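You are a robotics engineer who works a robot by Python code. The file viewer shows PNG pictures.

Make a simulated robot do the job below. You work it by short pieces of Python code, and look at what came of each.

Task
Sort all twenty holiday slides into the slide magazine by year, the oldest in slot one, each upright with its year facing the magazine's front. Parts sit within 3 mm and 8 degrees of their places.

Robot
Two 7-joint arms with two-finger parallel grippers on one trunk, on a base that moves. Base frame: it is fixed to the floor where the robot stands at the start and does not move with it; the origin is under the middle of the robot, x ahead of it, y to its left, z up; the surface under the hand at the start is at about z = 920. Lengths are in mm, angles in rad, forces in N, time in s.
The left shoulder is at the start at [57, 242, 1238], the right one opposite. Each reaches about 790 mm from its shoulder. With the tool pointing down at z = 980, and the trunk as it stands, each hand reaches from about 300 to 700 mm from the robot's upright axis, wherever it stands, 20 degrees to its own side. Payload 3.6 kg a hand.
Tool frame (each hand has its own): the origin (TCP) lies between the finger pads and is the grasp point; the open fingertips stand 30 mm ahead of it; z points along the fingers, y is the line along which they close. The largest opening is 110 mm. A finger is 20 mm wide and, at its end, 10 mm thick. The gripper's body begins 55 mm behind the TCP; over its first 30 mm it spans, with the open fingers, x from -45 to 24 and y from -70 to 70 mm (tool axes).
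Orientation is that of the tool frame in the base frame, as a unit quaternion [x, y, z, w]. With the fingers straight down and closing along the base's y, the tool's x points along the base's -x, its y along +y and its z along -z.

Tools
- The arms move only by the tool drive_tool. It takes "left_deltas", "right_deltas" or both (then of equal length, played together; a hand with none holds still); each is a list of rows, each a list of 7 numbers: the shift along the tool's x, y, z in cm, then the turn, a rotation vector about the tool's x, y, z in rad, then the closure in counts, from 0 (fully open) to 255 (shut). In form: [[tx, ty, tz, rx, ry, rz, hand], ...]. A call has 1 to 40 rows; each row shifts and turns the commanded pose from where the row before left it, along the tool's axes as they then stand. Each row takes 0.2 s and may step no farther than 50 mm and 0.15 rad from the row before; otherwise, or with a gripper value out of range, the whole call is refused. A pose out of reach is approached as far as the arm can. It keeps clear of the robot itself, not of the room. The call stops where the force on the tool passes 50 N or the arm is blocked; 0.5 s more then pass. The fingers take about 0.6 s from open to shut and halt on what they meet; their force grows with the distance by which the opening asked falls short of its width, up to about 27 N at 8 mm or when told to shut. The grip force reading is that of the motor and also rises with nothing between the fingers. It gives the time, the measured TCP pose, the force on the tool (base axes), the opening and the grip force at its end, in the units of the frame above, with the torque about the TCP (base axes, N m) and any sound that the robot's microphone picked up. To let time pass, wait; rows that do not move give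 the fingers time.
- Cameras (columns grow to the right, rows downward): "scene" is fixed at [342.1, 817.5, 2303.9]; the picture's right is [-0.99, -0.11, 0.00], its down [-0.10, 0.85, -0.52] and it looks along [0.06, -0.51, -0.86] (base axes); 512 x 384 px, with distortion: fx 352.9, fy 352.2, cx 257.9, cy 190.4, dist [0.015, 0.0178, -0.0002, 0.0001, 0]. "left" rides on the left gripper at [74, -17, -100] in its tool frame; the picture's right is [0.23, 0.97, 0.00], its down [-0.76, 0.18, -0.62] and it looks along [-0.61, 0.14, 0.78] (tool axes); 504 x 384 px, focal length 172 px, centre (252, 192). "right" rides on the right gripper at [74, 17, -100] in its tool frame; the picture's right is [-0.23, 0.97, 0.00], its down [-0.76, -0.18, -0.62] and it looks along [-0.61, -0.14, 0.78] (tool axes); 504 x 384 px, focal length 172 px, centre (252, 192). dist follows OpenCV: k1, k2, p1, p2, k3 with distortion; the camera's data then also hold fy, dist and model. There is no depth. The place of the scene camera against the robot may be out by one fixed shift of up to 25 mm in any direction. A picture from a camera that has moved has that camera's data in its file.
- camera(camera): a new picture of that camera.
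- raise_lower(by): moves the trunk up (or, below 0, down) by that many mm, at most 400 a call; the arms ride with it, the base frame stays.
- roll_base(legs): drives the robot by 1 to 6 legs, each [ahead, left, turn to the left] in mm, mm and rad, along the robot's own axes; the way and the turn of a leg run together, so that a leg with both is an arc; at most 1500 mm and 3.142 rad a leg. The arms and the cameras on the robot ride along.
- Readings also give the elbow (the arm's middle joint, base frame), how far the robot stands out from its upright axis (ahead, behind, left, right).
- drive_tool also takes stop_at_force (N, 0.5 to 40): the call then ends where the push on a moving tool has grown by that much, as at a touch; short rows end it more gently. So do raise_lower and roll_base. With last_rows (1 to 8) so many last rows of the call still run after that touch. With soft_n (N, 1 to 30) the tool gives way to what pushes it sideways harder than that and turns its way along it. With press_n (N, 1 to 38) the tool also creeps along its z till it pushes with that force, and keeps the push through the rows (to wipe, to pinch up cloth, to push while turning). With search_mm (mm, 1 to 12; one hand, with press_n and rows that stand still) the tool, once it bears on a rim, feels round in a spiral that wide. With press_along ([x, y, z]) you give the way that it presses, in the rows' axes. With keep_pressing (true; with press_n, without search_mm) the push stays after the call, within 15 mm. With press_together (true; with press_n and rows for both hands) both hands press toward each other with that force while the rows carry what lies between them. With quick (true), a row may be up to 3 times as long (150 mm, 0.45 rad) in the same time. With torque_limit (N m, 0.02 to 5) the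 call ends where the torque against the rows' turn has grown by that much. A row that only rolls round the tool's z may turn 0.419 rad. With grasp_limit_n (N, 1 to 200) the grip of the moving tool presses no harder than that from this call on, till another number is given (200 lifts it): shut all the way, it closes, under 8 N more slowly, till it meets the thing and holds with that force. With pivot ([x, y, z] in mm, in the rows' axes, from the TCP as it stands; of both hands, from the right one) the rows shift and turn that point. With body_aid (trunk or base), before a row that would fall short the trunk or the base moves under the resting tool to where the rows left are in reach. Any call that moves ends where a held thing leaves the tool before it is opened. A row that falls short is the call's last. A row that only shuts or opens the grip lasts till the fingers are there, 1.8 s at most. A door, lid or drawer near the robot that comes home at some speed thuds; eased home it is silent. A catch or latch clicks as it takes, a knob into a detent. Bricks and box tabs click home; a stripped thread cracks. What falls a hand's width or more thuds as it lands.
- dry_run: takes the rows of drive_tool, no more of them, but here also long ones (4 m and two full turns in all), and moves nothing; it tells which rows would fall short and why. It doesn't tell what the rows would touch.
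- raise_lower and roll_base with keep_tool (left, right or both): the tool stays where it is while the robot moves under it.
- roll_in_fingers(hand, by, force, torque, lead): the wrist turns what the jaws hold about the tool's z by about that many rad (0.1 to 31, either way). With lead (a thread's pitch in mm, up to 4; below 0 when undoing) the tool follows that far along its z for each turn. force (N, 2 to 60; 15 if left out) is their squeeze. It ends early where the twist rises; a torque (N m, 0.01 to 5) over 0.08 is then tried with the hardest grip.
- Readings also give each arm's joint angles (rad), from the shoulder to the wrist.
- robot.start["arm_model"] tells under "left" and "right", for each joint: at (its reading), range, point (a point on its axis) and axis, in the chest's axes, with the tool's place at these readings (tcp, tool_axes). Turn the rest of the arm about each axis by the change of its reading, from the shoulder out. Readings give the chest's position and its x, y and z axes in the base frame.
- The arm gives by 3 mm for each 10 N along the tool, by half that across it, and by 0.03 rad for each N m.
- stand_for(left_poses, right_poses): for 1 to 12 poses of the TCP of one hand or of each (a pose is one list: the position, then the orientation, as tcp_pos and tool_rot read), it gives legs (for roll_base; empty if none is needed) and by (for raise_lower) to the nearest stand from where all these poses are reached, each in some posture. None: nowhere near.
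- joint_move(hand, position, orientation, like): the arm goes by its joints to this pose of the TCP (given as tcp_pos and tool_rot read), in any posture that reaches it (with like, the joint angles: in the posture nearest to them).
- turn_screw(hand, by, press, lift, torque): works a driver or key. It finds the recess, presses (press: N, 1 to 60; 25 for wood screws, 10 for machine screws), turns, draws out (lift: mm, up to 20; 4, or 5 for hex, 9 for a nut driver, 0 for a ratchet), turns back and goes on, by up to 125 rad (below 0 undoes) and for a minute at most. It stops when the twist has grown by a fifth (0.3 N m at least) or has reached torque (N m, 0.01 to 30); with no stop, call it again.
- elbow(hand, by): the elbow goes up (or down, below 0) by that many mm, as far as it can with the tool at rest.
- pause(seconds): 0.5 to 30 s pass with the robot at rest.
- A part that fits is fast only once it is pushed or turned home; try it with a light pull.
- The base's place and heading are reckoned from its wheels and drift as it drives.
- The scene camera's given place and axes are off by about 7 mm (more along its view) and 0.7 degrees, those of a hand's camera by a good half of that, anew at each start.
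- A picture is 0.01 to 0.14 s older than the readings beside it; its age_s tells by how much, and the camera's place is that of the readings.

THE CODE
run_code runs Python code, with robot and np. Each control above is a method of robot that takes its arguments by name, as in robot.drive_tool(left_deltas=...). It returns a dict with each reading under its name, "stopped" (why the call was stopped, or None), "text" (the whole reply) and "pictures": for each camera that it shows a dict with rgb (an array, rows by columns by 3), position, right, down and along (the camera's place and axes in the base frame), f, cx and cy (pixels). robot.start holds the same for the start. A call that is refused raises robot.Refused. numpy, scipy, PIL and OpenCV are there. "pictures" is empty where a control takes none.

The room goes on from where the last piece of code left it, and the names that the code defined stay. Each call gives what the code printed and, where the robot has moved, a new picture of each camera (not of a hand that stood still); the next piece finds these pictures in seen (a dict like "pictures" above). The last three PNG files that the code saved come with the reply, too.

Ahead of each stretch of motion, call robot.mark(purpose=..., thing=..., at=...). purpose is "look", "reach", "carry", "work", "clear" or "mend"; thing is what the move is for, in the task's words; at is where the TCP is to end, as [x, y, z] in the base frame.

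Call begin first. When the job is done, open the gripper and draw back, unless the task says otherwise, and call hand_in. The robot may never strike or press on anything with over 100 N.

Request:
begin()

```text
The code runs in /workdir/runs/start0.
t: 0.0
left_tcp_pos: [313.1, 357.0, 1233.4]
left_tool_rot: [-0.001, 1.0, 0.0, 0.0]
left_force: [-0.4, -0.4, 0.1]
left_ft_torque: [0.06, 0.0, -0.01]
left_opening: 110.2
left_grip_force: 0.1
left_joint angles: [0.29, 2.368, 0.042, 2.155, 2.861, -1.623, 0.92]
left_elbow: [45.1, 461.6, 1464.2]
right_tcp_pos: [409.0, -44.0, 1196.9]
right_tool_rot: [0.001, 1.0, 0.0, -0.001]
right_force: [1.7, 0.2, 0.4]
right_ft_torque: [0.0, -0.02, -0.02]
right_opening: 110.1
right_grip_force: 0.1
right_joint angles: [2.136, 0.356, -1.644, 1.752, -1.752, 1.929, -2.382]
right_elbow: [331.1, -322.9, 1369.8]
trunk travel left (down, up): [-353.0, 410.0]
robot x, y, heading: [-4.1, 1.2, -0.002]
stands out: [468.0, 281.0, 536.0, 380.0]
chest position: [38.0, -0.4, 1240.3]
chest axes: [[0.9946, 0.0, -0.1042], [0.0, 1.0, -0.0001], [0.1042, 0.0001, 0.9946]]
at 0 s; pictures: scene, right, left
```

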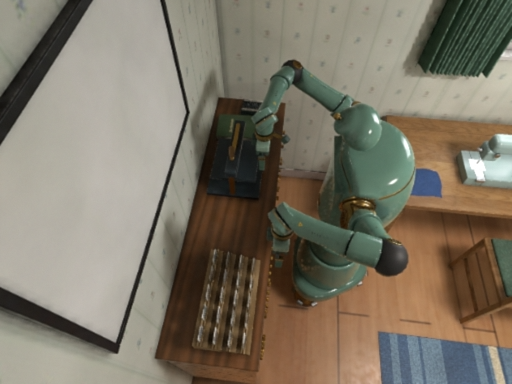

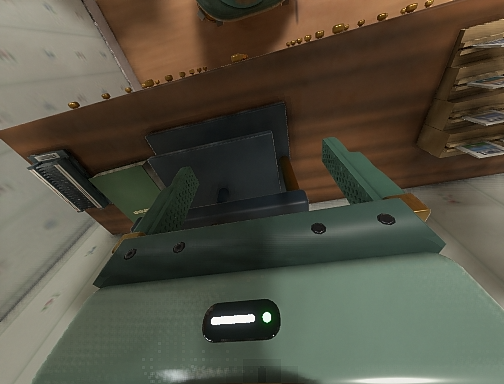

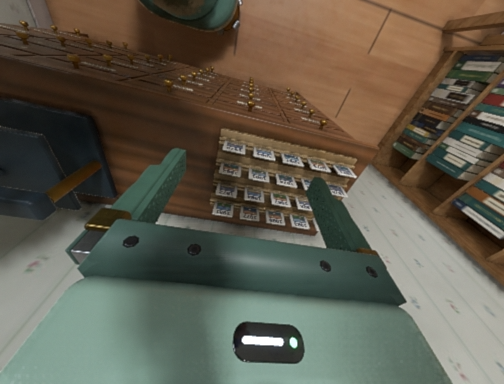

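```python
from PIL import Image
import json
print(robot.start.keys())
for k,v in robot.start['pictures'].items():
    print(k,{a:b for a,b in v.items() if a!='rgb'})
    Image.fromarray(v['rgb']).resize((v['rgb'].shape[1]*3,v['rgb'].shape[0]*3),Image.LANCZOS).save(f'{k}0.png')
print(robot.start['arm_model'])
print(robot.start['text'])
```

```text
dict_keys(['stopped', 'text', 't', 'left_tcp_pos', 'left_tool_rot', 'left_force', 'left_ft_torque', 'left_opening', 'left_grip_force', 'left_joint angles', 'left_elbow', 'right_tcp_pos', 'right_tool_rot', 'right_force', 'right_ft_torque', 'right_opening', 'right_grip_force', 'right_joint angles', 'right_elbow', 'trunk travel left (down, up)', 'robot x, y, heading', 'stands out', 'chest position', 'chest axes', 'pictures', 'arm_model'])
scene {'position': array([ 342.1,  817.5, 2303.9]), 'right': array([-0.9936, -0.1131,  0.    ]), 'down': array([-0.0968,  0.8499, -0.518 ]), 'along': array([ 0.0586, -0.5147, -0.8554]), 'f': 352.9, 'cx': 257.9, 'cy': 190.4, 'fy': 352.2, 'dist': array([ 0.015 ,  0.0178, -0.0002,  0.0001,  0.    ]), 'model': 'radial', 'age_s': 0.097}
right {'position': array([ 335. ,  -28.9, 1296.7]), 'right': array([ 2.282e-01,  9.736e-01, -2.000e-04]), 'down': array([ 0.7619, -0.1785,  0.6227]), 'along': array([ 0.6063, -0.1422, -0.7825]), 'f': 171.9, 'cx': 252.0, 'cy': 192.0, 'age_s': 0.097}
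left {'position': array([ 240.3,  341. , 1334.1]), 'right': array([-2.270e-01,  9.739e-01, -8.000e-04]), 'down': array([0.7612, 0.178 , 0.6236]), 'along': array([ 0.6074,  0.141 , -0.7818]), 'f': 171.9, 'cx': 252.0, 'cy': 192.0, 'age_s': 0.065}
{'left': {'at': [0.29007, 2.36876, 0.04171, 2.15478, 2.8599, -1.62351, 0.91892], 'range': [[-1.15192, 2.96706], [-0.40143, 2.56563], [-2.56563, 2.56563], [0.03491, 2.51327], [-2.86234, 2.86234], [-2.86234, 2.86234], [-3.00197, 3.00197]], 'point': [[19.5, 173.5, 0.2], [19.5, 241.6, 0.3], [0.3, 306.9, 64.5], [-16.8, 458.5, 223.5], [76.8, 437.2, 234.5], [254.0, 357.0, 211.7], [259.8, 357.0, 157.0]], 'axis': [[0.0, -1.0, -0.0001], [0.9581, 0.0, 0.2864], [0.2051, -0.6981, -0.686], [0.2398, 0.7154, -0.6563], [-0.9047, 0.4098, 0.1162], [-0.7367, -0.5263, 0.4246], [-0.1054, -0.0006, 0.9944]], 'slides': [False, False, False, False, False, False, False], 'tcp': [274.0, 357.1, 22.8], 'tool_axes': [[-0.9944, -0.001, -0.1054], [-0.0011, 1.0, 0.0005], [0.1054, 0.0006, -0.9944]]}, 'right': {'at': [2.13716, 0.35657, -1.64445, 1.75179, -1.75301, 1.92824, -2.38255], 'range': [[-1.15192, 2.96706], [-0.40143, 2.56563], [-2.56563, 2.56563], [0.03491, 2.51327], [-2.86234, 2.86234], [-2.86234, 2.86234], [-3.00197, 3.00197]], 'point': [[19.5, -173.8, 0.2], [19.5, -241.9, 0.2], [93.5, -274.5, 47.3], [275.9, -323.5, 160.8], [317.4, -238.1, 178.9], [353.7, -45.8, 185.2], [359.4, -45.7, 130.5]], 'axis': [[0.0, -1.0, -0.0001], [0.5369, 0.0001, -0.8436], [0.7906, -0.3491, 0.5031], [-0.5138, 0.0688, 0.8552], [0.1854, 0.9821, 0.0324], [-0.54, 0.6297, -0.5586], [0.1036, 0.0009, -0.9946]], 'slides': [False, False, False, False, False, False, False], 'tcp': [373.4, -45.6, -3.8], 'tool_axes': [[-0.9946, 0.0016, -0.1036], [0.0015, 1.0, 0.001], [0.1036, 0.0009, -0.9946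]]}}
t: 0.0
left_tcp_pos: [313.1, 357.0, 1233.4]
left_tool_rot: [-0.001, 1.0, 0.0, 0.0]
left_force: [-0.4, -0.4, 0.1]
left_ft_torque: [0.06, 0.0, -0.01]
left_opening: 110.2
left_grip_force: 0.1
left_joint angles: [0.29, 2.368, 0.042, 2.155, 2.861, -1.623, 0.92]
left_elbow: [45.1, 461.6, 1464.2]
right_tcp_pos: [409.0, -44.0, 1196.9]
right_tool_rot: [0.001, 1.0, 0.0, -0.001]
right_force: [1.7, 0.2, 0.4]
right_ft_torque: [0.0, -0.02, -0.02]
right_opening: 110.1
right_grip_force: 0.1
right_joint angles: [2.136, 0.356, -1.644, 1.752, -1.752, 1.929, -2.382]
right_elbow: [331.1, -322.9, 1369.8]
trunk travel left (down, up): [-353.0, 410.0]
robot x, y, heading: [-4.1, 1.2, -0.002]
stands out: [468.0, 281.0, 536.0, 380.0]
chest position: [38.0, -0.4, 1240.3]
chest axes: [[0.9946, 0.0, -0.1042], [0.0, 1.0, -0.0001], [0.1042, 0.0001, 0.9946]]
at 0 s; pictures: scene0.png, right0.png, left0.png
```

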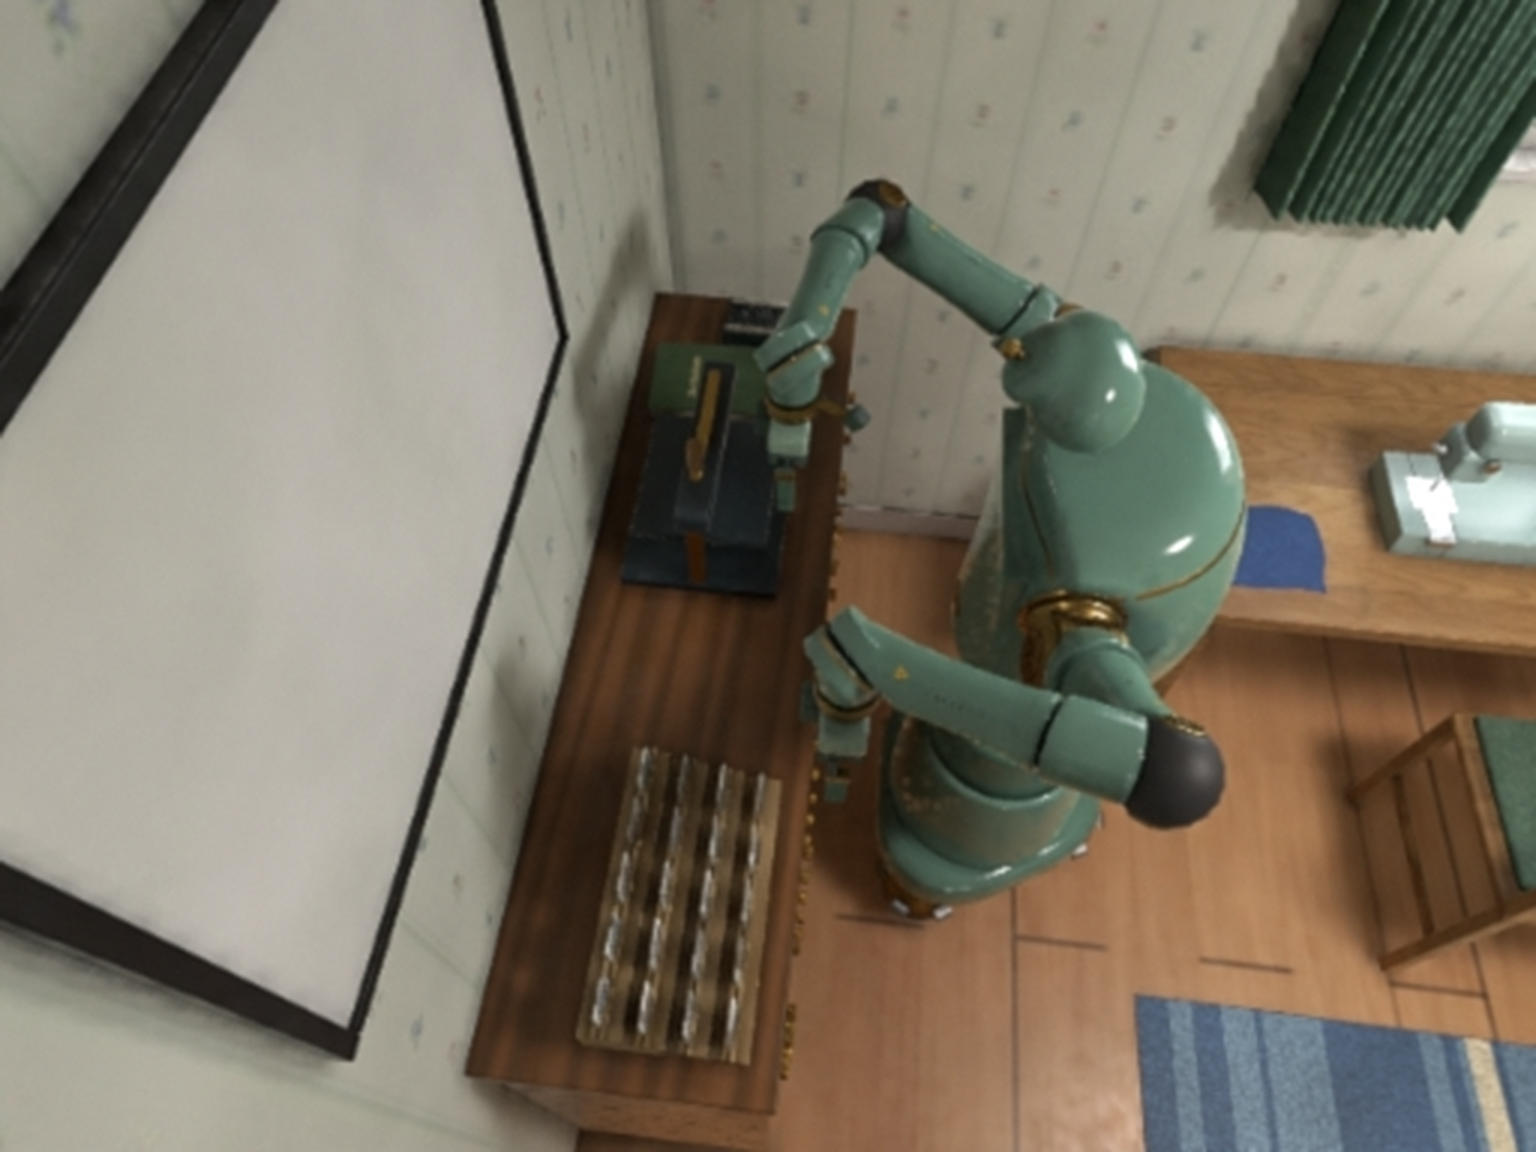

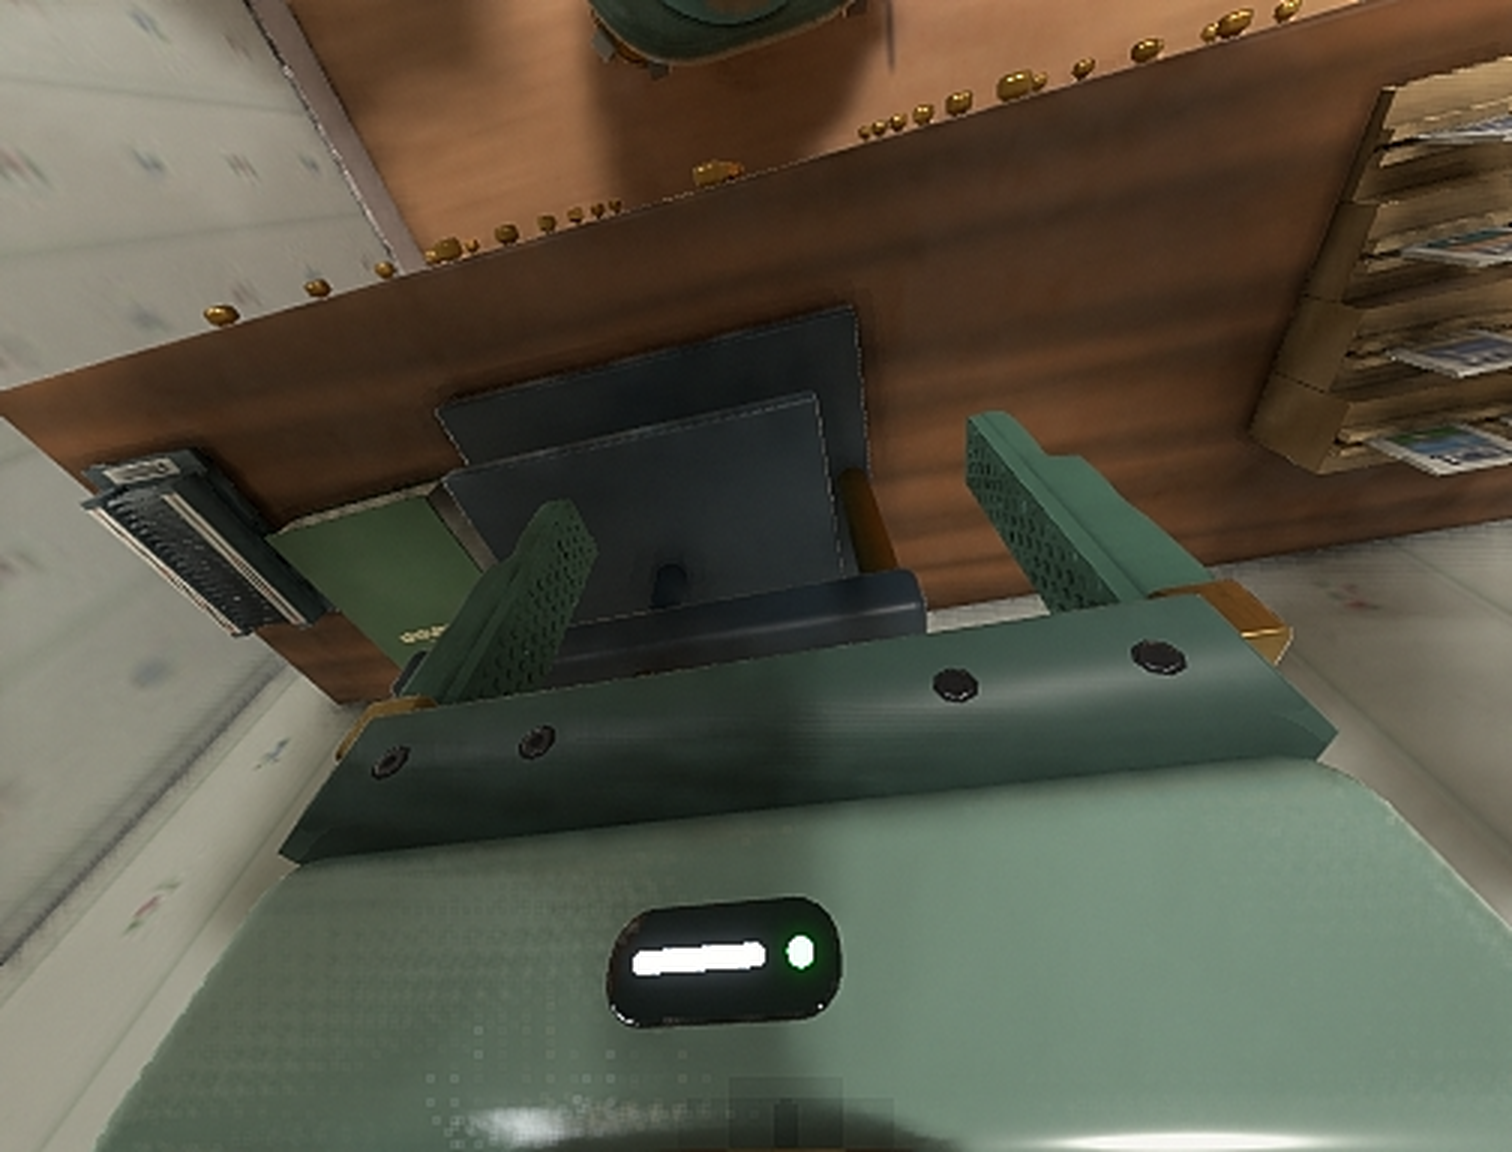

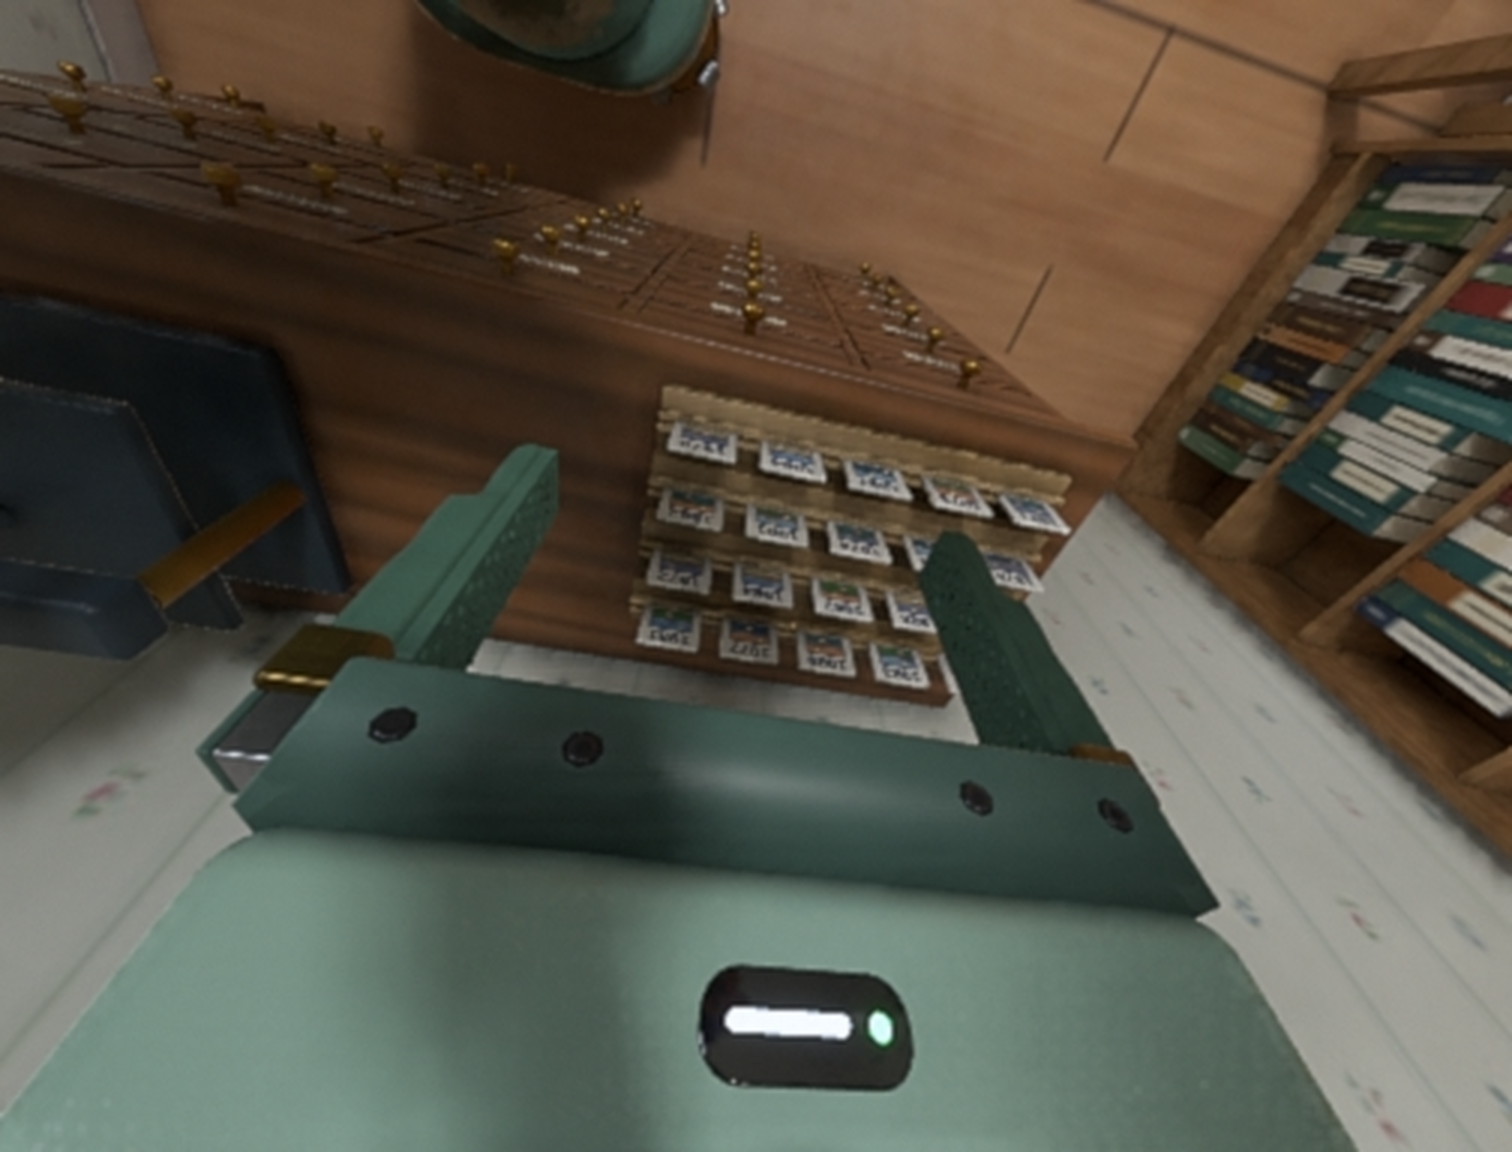

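```python
import cv2
from scipy.spatial.transform import Rotation as R
np.set_printoptions(precision=2,suppress=True,linewidth=160)
def ray(c,u,v):
    if 'dist' in c:
        K=np.array([[c['f'],0,c['cx']],[0,c.get('fy',c['f']),c['cy']],[0,0,1]])
        p=cv2.undistortPoints(np.array([[[u,v]]],float),K,np.array(c['dist'],float))[0,0]
    else:
        p=[(u-c['cx'])/c['f'],(v-c['cy'])/c['f']]
    d=np.array(c['right'])*p[0]+np.array(c['down'])*p[1]+np.array(c['along'])
    return np.array(c['position'],float),d/np.linalg.norm(d)
def onz(c,u,v,z):
    o,d=ray(c,u,v); return o+d*(z-o[2])/d[2]
def proj(c,P):
    P=np.atleast_2d(np.array(P,float))-c['position']
    x=P@c['right'];y=P@c['down'];z=P@c['along']
    a=x/z;b=y/z
    if 'dist' in c:
        k1,k2,p1,p2,k3=c['dist'];r2=a*a+b*b
        s=1+k1*r2+k2*r2**2+k3*r2**3
        a,b=a*s+2*p1*a*b+p2*(r2+2*a*a),b*s+p1*(r2+2*b*b)+2*p2*a*b
    return np.stack([c['cx']+c['f']*a,c['cy']+c.get('fy',c['f'])*b],-1)
def tri(obs):
    A=np.zeros((3,3));b=np.zeros(3)
    for c,u,v in obs:
        o,d=ray(c,u,v);M=np.eye(3)-np.outer(d,d);A+=M;b+=M@o
    P=np.linalg.solve(A,b)
    return P,[float(np.linalg.norm(proj(c,P)[0]-[u,v])) for c,u,v in obs]
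def crop(c,box,s,name,rot=False):
    im=Image.fromarray(c['rgb']).crop(box); im=im.resize((im.width*s,im.height*s),Image.BICUBIC)
    if rot: im=im.rotate(180)
    im.save(name)
S0=robot.start['pictures']
sc,l0,r0=S0['scene'],S0['left'],S0['right']
for n,(u,v) in dict(tabFL=(775,1112),tabBL=(468,1075),tabBR=(657,293),tabFR=(855,310),rackFL=(748,1062),rackBL=(578,1042),rackFR=(780,780),rackBR=(635,750),pressFL=(775,597),pressBL=(622,582),magB=(725,340),magB2=(730,300),book1=(657,346),book2=(650,412)).items():
    print(n,onz(sc,u/3,v/3,920))
for n,(u,v) in dict(magFl=(195,450),magFr=(90,467),magBl=(330,612),tabFR=(0,392),tabBR=(335,703),pressFL=(855,305),pressFR=(438,405),book=(268,535)).items():
    print(n,onz(r0,u/3,v/3,920))
print(tri([(sc,775/3,597/3),(r0,855/3,305/3),(l0,272/3,347/3)]))
print(tri([(sc,775/3,1112/3),(l0,1136/3,443/3)]))
print(tri([(sc,657/3,293/3),(r0,335/3,703/3)]))
crop(sc,(205,85,295,205),10,'a.png')
crop(r0,(15,135,135,225),10,'b.png')
crop(l0,(200,120,370,240),8,'c.png',True)
```

```text
tabFL [352.12 716.23 920.  ]
tabBL [716.6  717.73 920.  ]
tabBR [ 714.29 -578.87  920.  ]
tabFR [ 354.08 -577.26  920.  ]
rackFL [389.93 667.56 920.  ]
rackBL [595.3  668.66 920.  ]
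rackFR [390.62 315.36 920.  ]
rackBR [594.99 294.83 920.  ]
pressFL [429.81  29.8  920.  ]
pressBL [663.59  29.94 920.  ]
magB [ 575.99 -479.03  920.  ]
magB2 [ 580.32 -576.56  920.  ]
book1 [ 692.45 -451.42  920.  ]
book2 [ 678.91 -303.05  920.  ]
magFl [ 404.3  -495.61  920.  ]
magFr [ 397.06 -590.26  920.  ]
magBl [ 575.12 -517.79  920.  ]
tabFR [ 334.97 -593.65  920.  ]
tabBR [ 698.91 -616.4   920.  ]
pressFL [419.77  18.11 920.  ]
pressFR [ 416.12 -289.23  920.  ]
book [ 484.35 -504.1   920.  ]
(array([425.33,  19.63, 920.92]), [2.3000997449195038, 3.152699487637694, 5.064466793078021])
(array([352.34, 714.77, 900.34]), [0.02707019293236091, 0.03743301834954346])
(array([ 711.36, -611.48,  907.35]), [3.023408642250051, 6.04748679338449])
at 0 s; pictures: a.png, b.png, c.png
```

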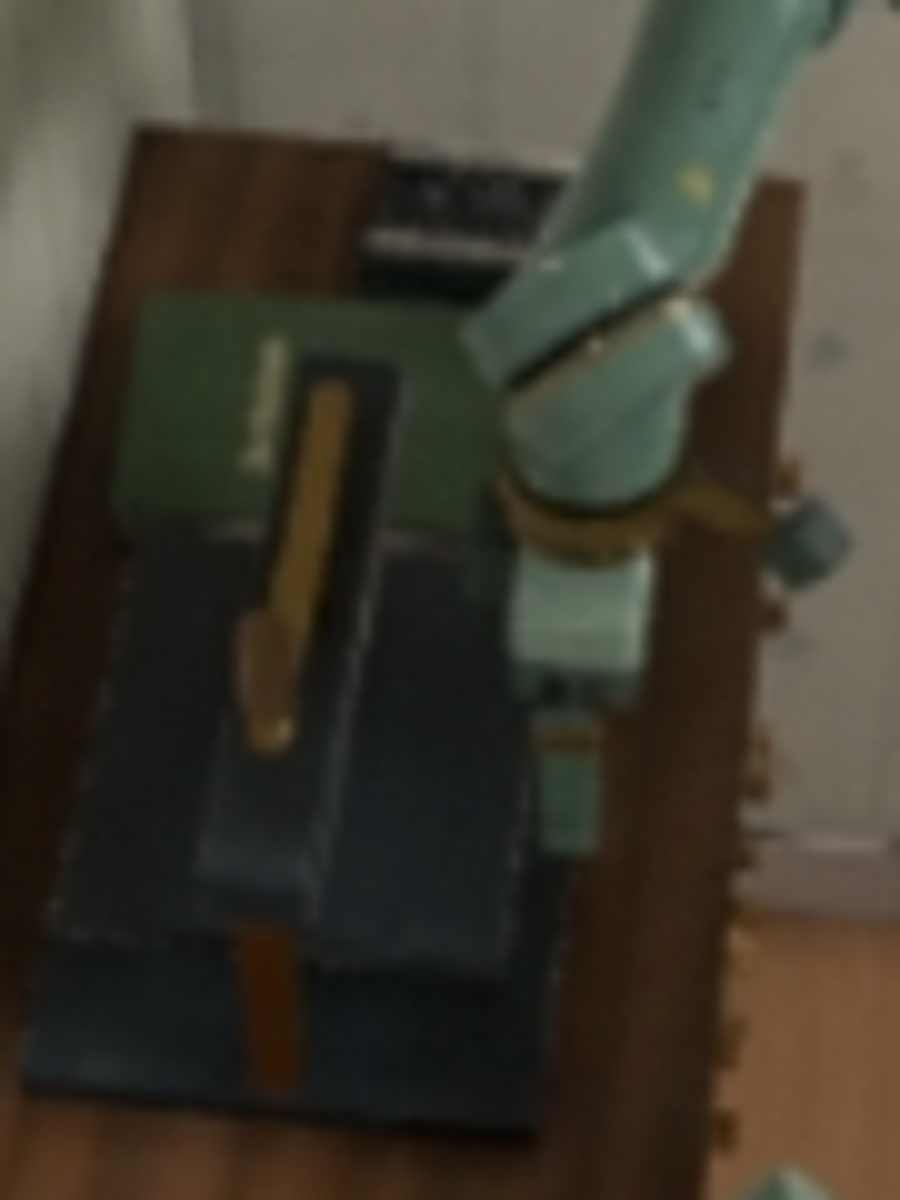

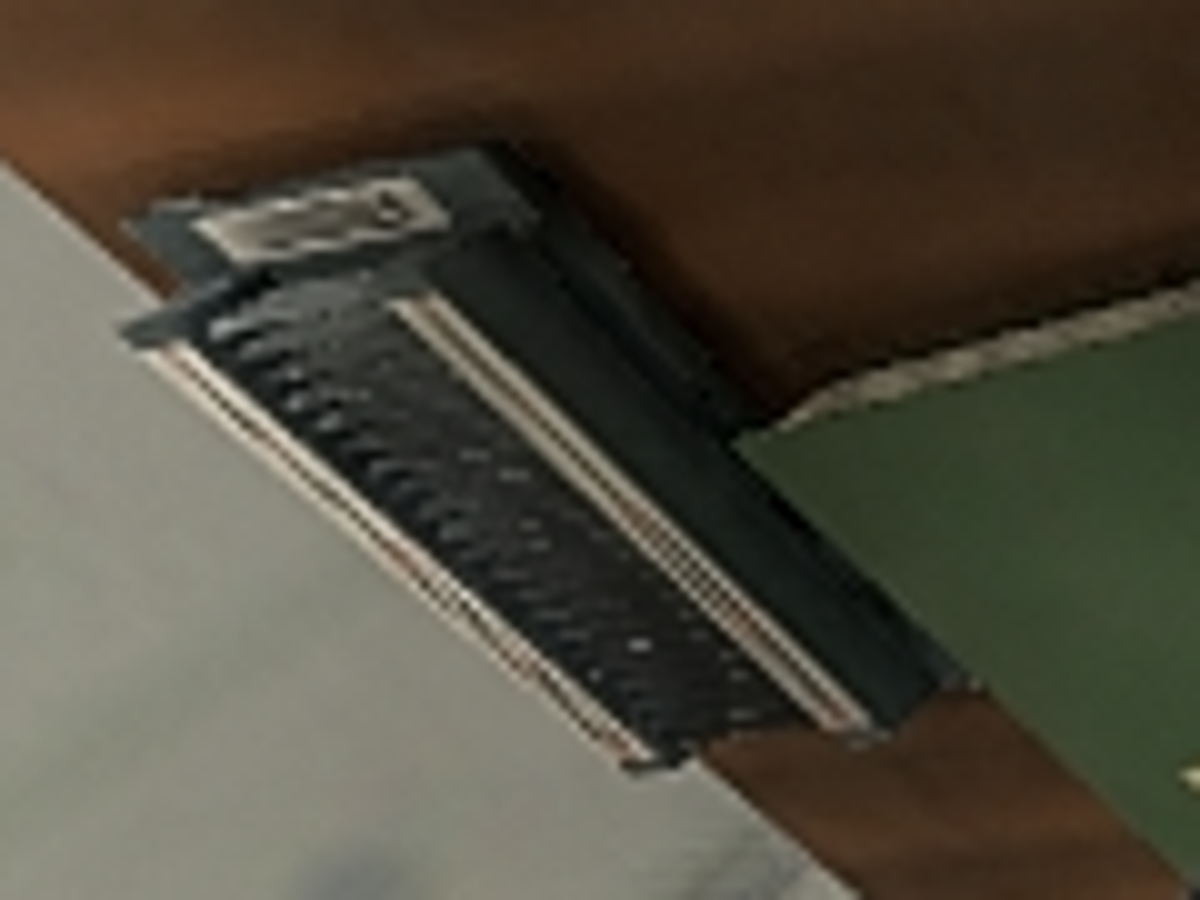

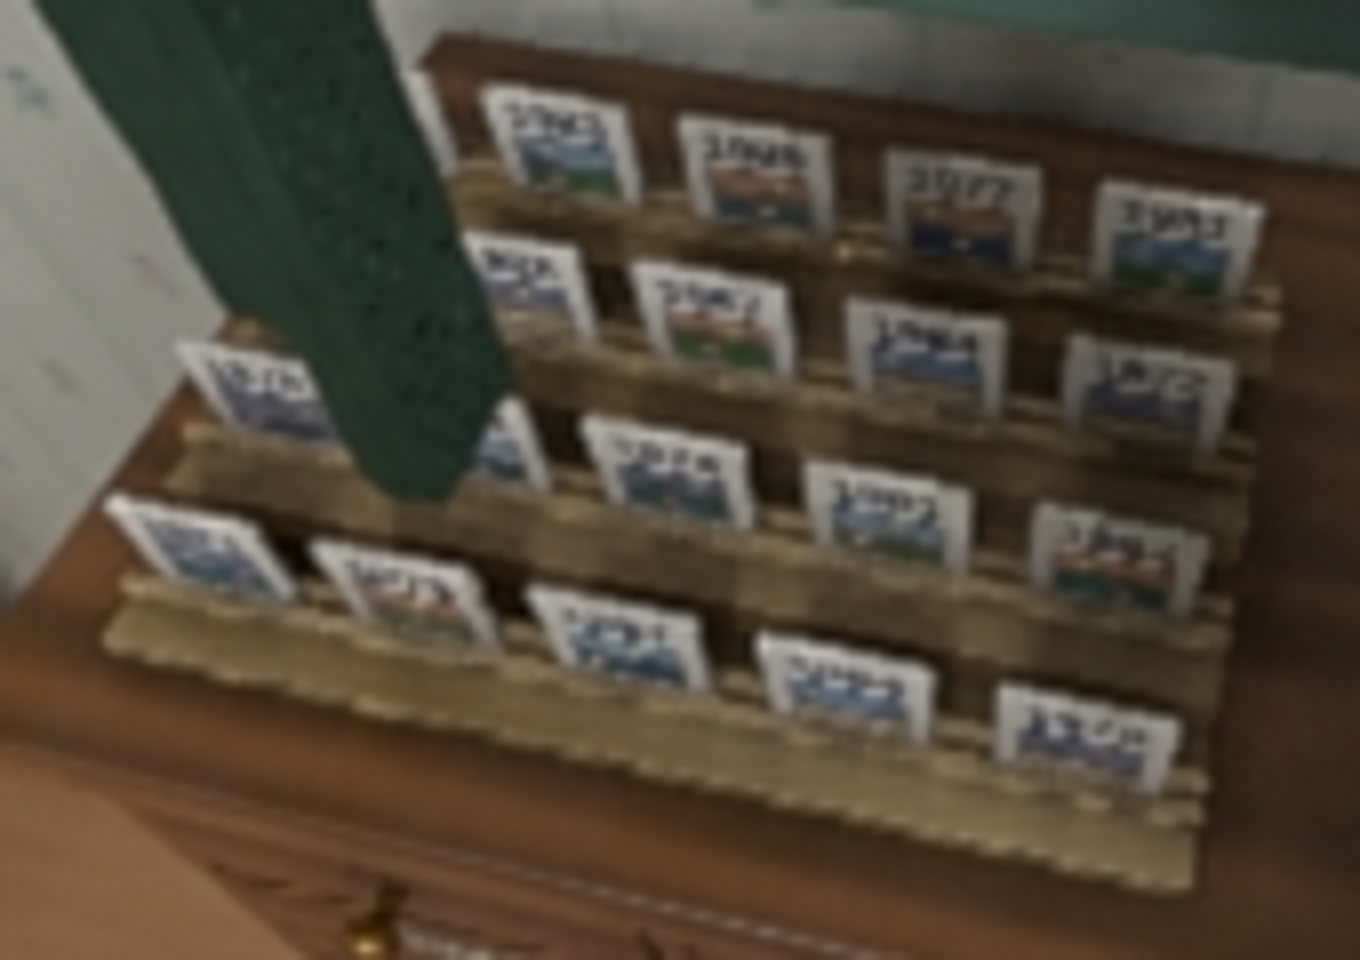

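```python
print([m for m in dir(robot) if not m.startswith('_')])
# press heights, rack slides
print('press platen FL',tri([(sc,765/3,548/3),(r0,815/3,395/3),(l0,130/3,403/3)]))
print('post top',tri([(sc,694/3,530/3),(l0,150/3,590/3)]))
for z in (1100,1150,1200,1250):
    print(z,'bar ends',onz(sc,695/3,475/3,z),onz(sc,714/3,370/3,z))
print('base front',onz(sc,880/3,850/3,250),onz(l0,600/3,92/3,250),onz(r0,700/3,62/3,250),onz(r0,700/3,62/3,150))
print('shelf',onz(l0,1120/3,480/3,0),onz(l0,1335/3,95/3,0),'wall',onz(sc,900/3,535/3,0),onz(r0,400/3,250/3,0))
# slide tops in left picture (rotated crop coordinates -> picture)
def cc(x,y): return (370-x/8,240-y/8)
tops={(0,0):(1090,700),(0,1):(845,648),(0,2):(615,600),(0,3):(395,555),(0,4):(185,505),(1,0):(1122,518),(2,0):(1152,348),(3,0):(1182,192),(3,3):(555,95)}
for k,(x,y) in tops.items():
    u,v=cc(x,y); print(k,[onz(l0,u,v,z) for z in (975+20*k[0],990+20*k[0])])
for k,(u,v) in {(0,0):(760,790),(1,0):(722,785),(2,0):(683,778),(3,0):(645,768)}.items():
    print(k,tri([(sc,u/3,v/3),(l0,*cc(*tops[k]))]))
crop(sc,(185,240,270,360),10,'a.png')
```

```text
['Refused', 'start']
press platen FL (array([ 446.36,  -16.25, 1001.33]), [2.391275397460939, 2.765320229624205, 6.31454443465726])
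post top (array([ 539.74,   17.77, 1078.6 ]), [1.988290101447079, 6.388779056747339])
1100 bar ends [ 552.5   -51.86 1100.  ] [ 553.69 -248.35 1100.  ]
1150 bar ends [ 543.76  -15.76 1150.  ] [ 544.9  -204.09 1150.  ]
1200 bar ends [ 535.03   20.35 1200.  ] [ 536.11 -159.82 1200.  ]
1250 bar ends [ 526.29   56.46 1250.  ] [ 527.32 -115.55 1250.  ]
base front [204.31 192.09 250.  ] [209.89  86.66 250.  ] [202.31 -81.13 250.  ] [189.64 -86.12 150.  ]
shelf [ 693.9 1521.9    0. ] [-109.22 1385.74    0.  ] wall [ 186.47 -715.29    0.  ] [ 298.76 -802.35    0.  ]
(0, 0) [array([417.55, 339.72, 975.  ]), array([410.15, 339.77, 990.  ])]
(0, 1) [array([417.52, 411.48, 975.  ]), array([410.11, 408.53, 990.  ])]
(0, 2) [array([417.22, 482.22, 975.  ]), array([409.83, 476.32, 990.  ])]
(0, 3) [array([416.63, 553.06, 975.  ]), array([409.27, 544.2 , 990.  ])]
(0, 4) [array([418.38, 625.35, 975.  ]), array([410.95, 613.47, 990.  ])]
(1, 0) [array([466.76, 340.03, 995.  ]), array([ 456.74,  340.08, 1010.  ])]
(2, 0) [array([ 516.17,  340.31, 1015.  ]), array([ 503.2 ,  340.35, 1030.  ])]
(3, 0) [array([ 564.53,  339.84, 1035.  ]), array([ 548.27,  339.9 , 1050.  ])]
(3, 3) [array([ 563.37,  549.55, 1035.  ]), array([ 547.17,  539.09, 1050.  ])]
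(0, 0) (array([417.05, 344.09, 967.27]), [1.5147649287406493, 2.5654980698104715])
(1, 0) (array([466.58, 346.84, 986.32]), [2.2028911899559347, 3.564019800400624])
(2, 0) (array([ 515.64,  348.74, 1007.41]), [2.635029465736058, 4.1167701414999955])
(3, 0) (array([ 561.99,  348.69, 1030.39]), [2.7257350862018908, 4.155761084378114])
at 0 s; pictures: a.png
```

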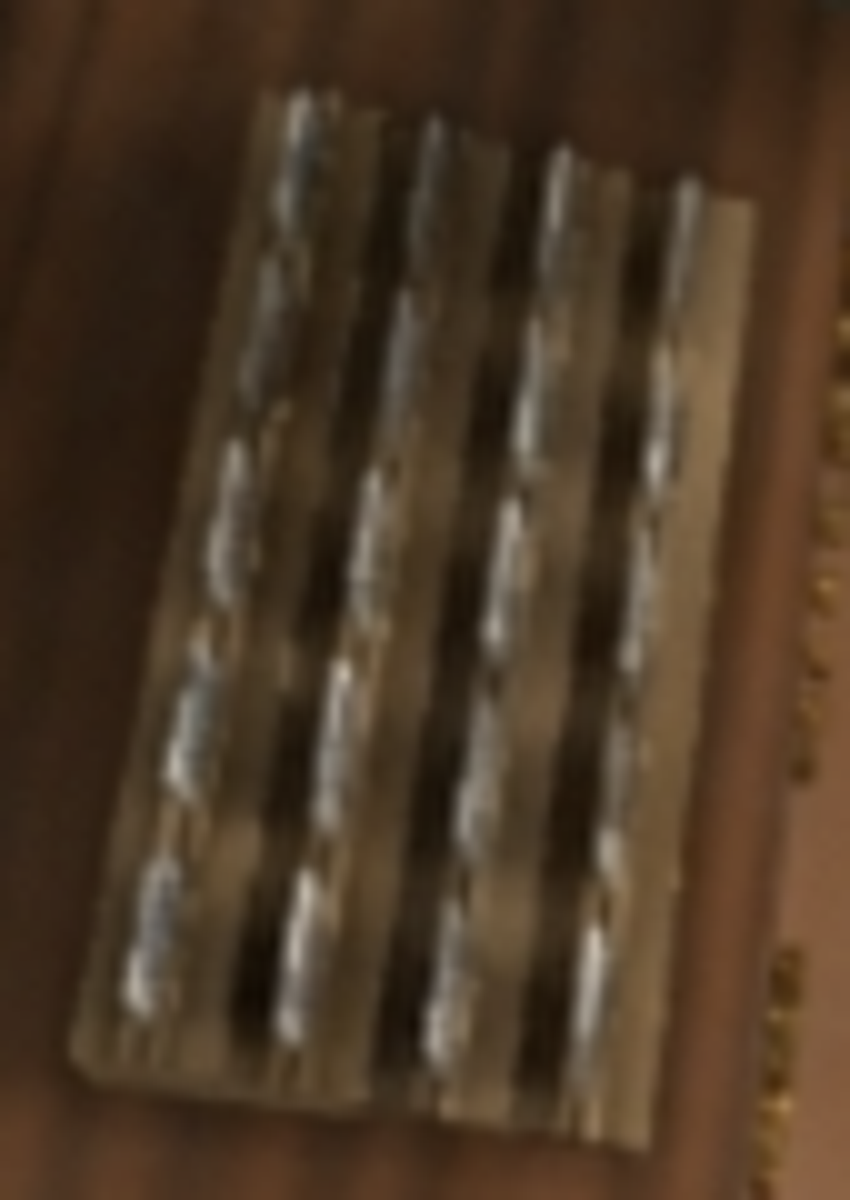

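```python
from scipy.optimize import least_squares
from scipy.spatial.transform import Slerp
ST=dict(robot.start)
def upd(r):
    for k,v in r.items():
        if k not in('pictures',): ST[k]=v
    return r
def pose(h): return np.array(ST[h+'_tcp_pos'],float),R.from_quat(ST[h+'_tool_rot'])
AM=robot.start['arm_model']
def fk(h,q,chest=None,full=False):
    m=AM[h];cp,ca=chest or (np.array(ST['chest position'],float),np.array(ST['chest axes'],float).T)
    Rm=np.eye(3);t=np.zeros(3);pts=[]
    for i in range(7):
        p=np.array(m['point'][i]);a=np.array(m['axis'][i]);a=a/np.linalg.norm(a)
        pts.append(cp+ca@(Rm@p+t))
        Ri=R.from_rotvec(a*(q[i]-m['at'][i])).as_matrix()
        t=Rm@(p-Ri@p)+t;Rm=Rm@Ri
    P=cp+ca@(Rm@np.array(m['tcp'])+t);O=ca@Rm@np.array(m['tool_axes']).T
    return (P,O,pts) if full else (P,O)
for h in('left','right'):
    P,O,pts=fk(h,ST[h+'_joint angles'],full=True);print(h,P,pts[3],pts[5],R.from_matrix(O).as_quat())
def ik(h,P,Rt,q0,chest=None,w=0.5):
    rg=np.array(AM[h]['range']);Rt=Rt.as_matrix();q0=np.clip(q0,rg[:,0]+1e-3,rg[:,1]-1e-3)
    def f(q):
        p,o=fk(h,q,chest);return np.r_[p-P,200*R.from_matrix(o@Rt.T).as_rotvec(),w*(q-q0)]
    s=least_squares(f,q0,bounds=(rg[:,0],rg[:,1]));return s.x,np.linalg.norm(s.fun[:6])
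def frame(xax,zax):
    z=np.array(zax,float);z/=np.linalg.norm(z);x=np.array(xax,float);x-=z*(x@z);x/=np.linalg.norm(x)
    return R.from_matrix(np.c_[x,np.cross(z,x),z])
def rows_from(p0,r0_,poses,grips):
    out=[]
    for (p,r),g in zip(poses,grips):
        d=r0_.inv().apply(p-p0)/10;w=(r0_.inv()*r).as_rotvec()
        out.append([*map(float,d),*map(float,w),float(g)]);p0,r0_=p,r
    return out
d2r=np.pi/180
RX=lambda a:R.from_rotvec([a*d2r,0,0]);RY=lambda a:R.from_rotvec([0,a*d2r,0]);RZ=lambda a:R.from_rotvec([0,0,a*d2r])
DOWN=frame([-1,0,0],[0,0,-1])
def Lgrasp(a): return RX(a)*frame([0,-1,0],[0,0,-1])   # wrist and camera toward -y
def Rgrasp(b): return RX(-b)*frame([0,1,0],[0,0,-1])   # wrist and camera toward +y
print(Lgrasp(35).as_matrix(),Rgrasp(25).as_matrix())
def dry(Lp=None,Rp=None):
    kw={}
    if Lp: kw['left_deltas']=rows_from(*pose('left'),Lp,[0]*len(Lp))
    if Rp: kw['right_deltas']=rows_from(*pose('right'),Rp,[0]*len(Rp))
    r=robot.dry_run(**kw);return r
r=dry([(np.array([450,410,1080.]),RY(-40)*DOWN),(np.array([450,570,1080.]),RY(-40)*DOWN),(np.array([564,600,1050.]),Lgrasp(35)),(np.array([417,320,990.]),Lgrasp(35))])
print(r.keys());print(r['text'])
r=dry(None,[(np.array([430,-545,1100.]),DOWN),(np.array([570,-525,1010.]),Rgrasp(25)),(np.array([410,-525,1010.]),Rgrasp(25))]);print(r['text'])
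```

```text
left [ 312.85  356.33 1234.3 ] [  44.62  458.29 1464.14] [ 312.68  356.63 1424.26] [-0.  1. -0.  0.]
right [ 408.47  -45.8  1197.26] [ 329.36 -323.71 1371.23] [ 409.05  -45.94 1387.29] [ 0.  1.  0. -0.]
[[ 0.   -1.    0.  ]
 [-0.82  0.    0.57]
 [-0.57  0.   -0.82]] [[ 0.    1.    0.  ]
 [ 0.91  0.   -0.42]
 [-0.42  0.   -0.91]]
dict_keys(['stopped', 'text', 'left hand would fall short', 'pictures'])
left hand would fall short: row 4 (row 4: the arm would meet the robot's body; short by 12.0 mm and 0.0 rad; another posture of the arm reaches the last pose; with body_aid the robot looks for a place from which the rows are in reach)
right hand would fall short: row 1, 2 (row 1: joint 3, 7 at its end (1 is at the shoulder); short by 194.0 mm and 0.0 rad; another posture of the arm reaches the last pose; with body_aid the robot looks for a place from which the rows are in reach)
at 0 s; pictures: scene
```

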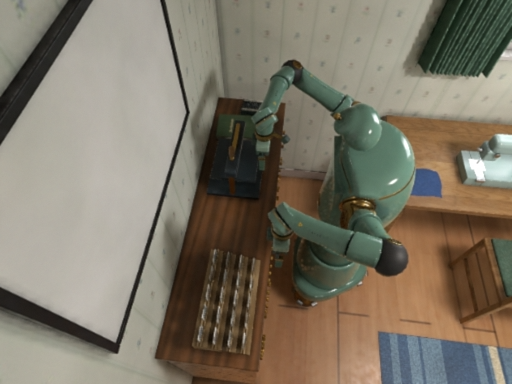

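```python
rng=np.random.default_rng(0)
def margin(h,q):
    rg=np.array(AM[h]['range']);return np.minimum(q-rg[:,0],rg[:,1]-q)
def track(h,q,poses,n=8,chest=None):
    # follow straight lines with least joint motion
    P,O=fk(h,q,chest);p0,r_=P,R.from_matrix(O);out=[];worst=0
    for p,r in poses:
        sl=Slerp([0,1],R.concatenate([r_,r]))
        for s in np.linspace(0,1,n+1)[1:]:
            q,e=ik(h,p0+(p-p0)*s,sl(s),q,chest);worst=max(worst,e)
        out.append(q);p0,r_=p,r
    return out,worst
qL=np.array(ST['left_joint angles']);qR=np.array(ST['right_joint angles'])
def show(h,qs):
    for q in qs:
        P,O,pts=fk(h,q,full=True);print('  q',q,'tcp',P.round(),'elb',pts[3].round(),'m',margin(h,q).min().round(2))
def fam(h,p,r,n=40):
    rg=np.array(AM[h]['range']);sols=[]
    for i in range(n):
        q,e=ik(h,p,r,rng.uniform(rg[:,0],rg[:,1]),w=0.01)
        if e<1 and margin(h,q).min()>0.25 and all(np.abs(q-s).max()>0.5 for s in sols): sols.append(q)
    return sorted(sols,key=lambda q:(q[5]>0,q[2]))
print('L rack');show('left',fam('left',np.array([490,460,1020.]),Lgrasp(35)))
print('R mag');show('right',fam('right',np.array([490,-525,1020.]),Rgrasp(25)))
```

```text
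L rack
  q [ 0.78 -0.02  0.37  1.65  0.05 -2.43  1.72] tcp [ 490.  460. 1020.] elb [ 275.  246. 1013.] m 0.38
R mag
  q [ 2.04  1.07 -2.25  1.5   1.87 -1.68  2.51] tcp [ 490. -525. 1020.] elb [ 221. -506. 1281.] m 0.32
  q [ 1.01 -0.03  0.75  1.5  -0.19 -2.19  1.34] tcp [ 490. -525. 1020.] elb [ 316. -253. 1062.] m 0.37
  q [ 2.07 -0.08  2.31  1.5   0.49  0.71 -2.59] tcp [ 490. -525. 1020.] elb [ 353. -238. 1342.] m 0.26
at 0 s; pictures: none, as the robot has not moved
```

```python
def rot(a,t):
    K=np.array([[0,-a[2],a[1]],[a[2],0,-a[0]],[-a[1],a[0],0]]);return np.eye(3)+np.sin(t)*K+(1-np.cos(t))*K@K
MD={}
for h in AM:
    m=AM[h];ax=np.array(m['axis']);ax/=np.linalg.norm(ax,axis=1)[:,None]
    MD[h]=dict(ax=ax,pt=np.array(m['point']),at=np.array(m['at']),rg=np.array(m['range']),tcp=np.array(m['tcp']),O=R.from_matrix(np.array(m['tool_axes']).T).as_matrix())
def sp1(a,p,q):
    p=p-a*(a@p);q=q-a*(a@q);return np.arctan2(a@np.cross(p,q),p@q)
def sp2(a1,a2,p,q):
    c=a1@a2;al=(c*(a2@p)-a1@q)/(c*c-1);be=(c*(a1@q)-a2@p)/(c*c-1);cr=np.cross(a1,a2)
    g2=(p@p-al*al-be*be-2*al*be*c)/(cr@cr)
    if g2<0: return []
    return [(sp1(a1,z,q),sp1(a2,p,z)) for z in (al*a1+be*a2+s*np.sqrt(g2)*cr for s in(1,-1))]
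def three(ax,Rm):
    out=[]
    for t1,t2 in sp2(ax[0],ax[1],ax[2],Rm@ax[2]):
        R3=(rot(ax[0],t1)@rot(ax[1],t2)).T@Rm;v=np.cross(ax[2],ax[1]);out.append((t1,t2,sp1(ax[2],v,R3@v)))
    return out
wrap=lambda x:(x+np.pi)%(2*np.pi)-np.pi
def aik(h,P,Rt,sw,chest=None):
    # sw: swivel in deg, 0 elbow down, 90 outward, 180 up
    m=MD[h];cp,ca=chest or (np.array(ST['chest position'],float),np.array(ST['chest axes'],float).T)
    O=ca.T@Rt.as_matrix();p=ca.T@(P-cp);S,E,W=m['pt'][1],m['pt'][3],m['pt'][5]
    Rall=O@m['O'].T;w=p+Rall@(W-m['tcp']);l1=np.linalg.norm(E-S);l2=np.linalg.norm(W-E);d=np.linalg.norm(w-S)
    c=(d*d-l1*l1-l2*l2)/(2*l1*l2)
    if abs(c)>1: return []
    b0=np.arccos((E-S)@(W-E)/l1/l2);d4=np.arccos(c)-b0
    R4=rot(m['ax'][3],d4);W1=E+R4@(W-E);n=(w-S)/d
    dn=np.array([0,0,-1.]);dn-=n*(n@dn);dn/=np.linalg.norm(dn);ou=np.cross(n,dn)*(1 if h=='left' else -1)
    e=dn*np.cos(sw*d2r)+ou*np.sin(sw*d2r)
    n1=(W1-S)/np.linalg.norm(W1-S);e1=(E-S)-n1*(n1@(E-S));e1/=np.linalg.norm(e1)
    Rs=np.c_[n,e,np.cross(n,e)]@np.c_[n1,e1,np.cross(n1,e1)].T;out=[]
    for a in three(m['ax'][:3],Rs):
        for b in three(m['ax'][4:],(Rs@R4).T@Rall):
            q=m['at']+np.r_[a,d4,b];mid=m['rg'].mean(1);q=mid+wrap(q-mid)
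            if margin(h,q).min()>0: out.append(q)
    return out
def sweep(h,P,Rt,sws=range(0,181,20),chest=None):
    for sw in sws:
        for q in aik(h,np.array(P,float),Rt,sw,chest):
            Pp,O,pts=fk(h,q,chest,True);print('  sw',sw,q,'err',np.linalg.norm(Pp-P).round(1),'elb',pts[3].round(),'m',margin(h,q).min().round(2))
print('L start');sweep('left',*pose('left'))
print('L rack');sweep('left',[490,460,1020.],Lgrasp(35))
print('R start');sweep('right',*pose('right'))
print('R mag');sweep('right',[490,-525,1020.],Rgrasp(25))
```

```text
L start
  sw 100 [ 0.18  2.04  0.33  2.15  2.85 -1.99  1.32] err 0.0 elb [  73.  515. 1390.] m 0.01
  sw 120 [ 0.29  2.33  0.06  2.15  2.85 -1.66  0.96] err 0.0 elb [  47.  466. 1457.] m 0.01
L rack
  sw 0 [ 0.73  0.17  0.18  1.65  0.56 -2.76  2.16] err 0.1 elb [ 261.  298. 1007.] m 0.1
  sw 0 [0.73 0.17 0.18 1.65 1.3  2.76 2.89] err 0.1 elb [ 261.  298. 1007.] m 0.1
  sw 100 [ 1.75  1.01 -1.88  1.65  1.82 -2.1   2.94] err 0.1 elb [ 246.  491. 1244.] m 0.06
  sw 100 [ 1.75  1.01 -1.88  1.65 -2.75  2.1  -1.63] err 0.2 elb [ 246.  491. 1244.] m 0.11
  sw 120 [ 2.11  0.88 -2.41  1.65  1.87 -1.75  2.85] err 0.1 elb [ 261.  469. 1308.] m 0.15
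  sw 120 [ 2.11  0.88 -2.41  1.65 -2.35  1.75 -1.36] err 0.2 elb [ 261.  469. 1308.] m 0.15
  sw 120 [-1.04  2.26  0.73  1.65  1.87 -1.75  2.85] err 0.2 elb [ 261.  469. 1308.] m 0.12
  sw 120 [-1.04  2.26  0.73  1.65 -2.35  1.75 -1.36] err 0.1 elb [ 261.  469. 1308.] m 0.12
  sw 140 [-0.86  2.48  0.36  1.65  1.96 -1.41  2.75] err 0.2 elb [ 280.  426. 1360.] m 0.09
  sw 140 [-0.86  2.48  0.36  1.65 -1.99  1.41 -1.19] err 0.1 elb [ 280.  426. 1360.] m 0.09
R start
  sw 80 [ 1.75  0.29 -1.18  1.75  2.77 -2.57  2.54] err 0.2 elb [ 362. -306. 1273.] m 0.09
  sw 80 [ 1.75  0.29 -1.18  1.75 -2.45  2.57 -2.68] err 0.1 elb [ 362. -306. 1273.] m 0.29
  sw 100 [ 2.02  0.35 -1.5   1.75  2.64 -2.09  2.14] err 0.2 elb [ 342. -322. 1342.] m 0.23
  sw 100 [ 2.02  0.35 -1.5   1.75 -1.93  2.09 -2.42] err 0.0 elb [ 342. -322. 1342.] m 0.58
  sw 120 [ 2.29  0.33 -1.83  1.75  2.67 -1.74  1.84] err 0.2 elb [ 311. -315. 1408.] m 0.19
  sw 120 [ 2.29  0.33 -1.83  1.75 -1.54  1.74 -2.37] err 0.0 elb [ 311. -315. 1408.] m 0.64
  sw 140 [ 2.53  0.22 -2.13  1.75  2.81 -1.46  1.55] err 0.1 elb [ 272. -287. 1463.] m 0.05
  sw 140 [ 2.53  0.22 -2.13  1.75 -1.17  1.46 -2.43] err 0.0 elb [ 272. -287. 1463.] m 0.43
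  sw 160 [ 2.73  0.06 -2.4   1.75 -0.79  1.27 -2.62] err 0.1 elb [ 230. -241. 1500.] m 0.17
R mag
  sw 0 [ 0.81  0.32  0.3   1.5   0.81 -2.76  2.13] err 0.1 elb [ 268. -350. 1033.] m 0.1
  sw 0 [0.81 0.32 0.3  1.5  1.54 2.76 2.86] err 0.1 elb [ 268. -350. 1033.] m 0.1
  sw 40 [ 0.79  0.78 -0.23  1.5   1.59 -2.79  2.7 ] err 0.1 elb [ 223. -456. 1080.] m 0.07
  sw 40 [ 0.79  0.78 -0.23  1.5   2.28  2.79 -2.9 ] err 0.1 elb [ 223. -456. 1080.] m 0.07
  sw 60 [ 0.93  0.98 -0.61  1.5   1.67 -2.47  2.66] err 0.1 elb [ 211. -493. 1130.] m 0.34
  sw 80 [ 1.3   1.13 -1.19  1.5   1.74 -2.15  2.61] err 0.1 elb [ 209. -512. 1190.] m 0.39
  sw 100 [ 1.84  1.13 -1.95  1.5   1.82 -1.83  2.55] err 0.1 elb [ 215. -513. 1253.] m 0.45
  sw 100 [ 1.84  1.13 -1.95  1.5  -2.47  1.83 -1.74] err 0.0 elb [ 215. -513. 1253.] m 0.39
  sw 120 [ 2.2   0.98 -2.53  1.5   1.93 -1.51  2.46] err 0.1 elb [ 231. -493. 1312.] m 0.04
  sw 120 [ 2.2   0.98 -2.53  1.5  -2.09  1.51 -1.56] err 0.1 elb [ 231. -493. 1312.] m 0.04
  sw 120 [-0.94  2.16  0.61  1.5   1.93 -1.51  2.46] err 0.2 elb [ 231. -493. 1311.] m 0.21
  sw 120 [-0.94  2.16  0.61  1.5  -2.09  1.51 -1.56] err 0.1 elb [ 231. -493. 1311.] m 0.21
  sw 140 [-0.79  2.37  0.23  1.5   2.07 -1.2   2.34] err 0.1 elb [ 253. -456. 1358.] m 0.2
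  sw 140 [-0.79  2.37  0.23  1.5  -1.73  1.2  -1.46] err 0.1 elb [ 253. -456. 1358.] m 0.2
at 0 s; pictures: none, as the robot has not moved
```

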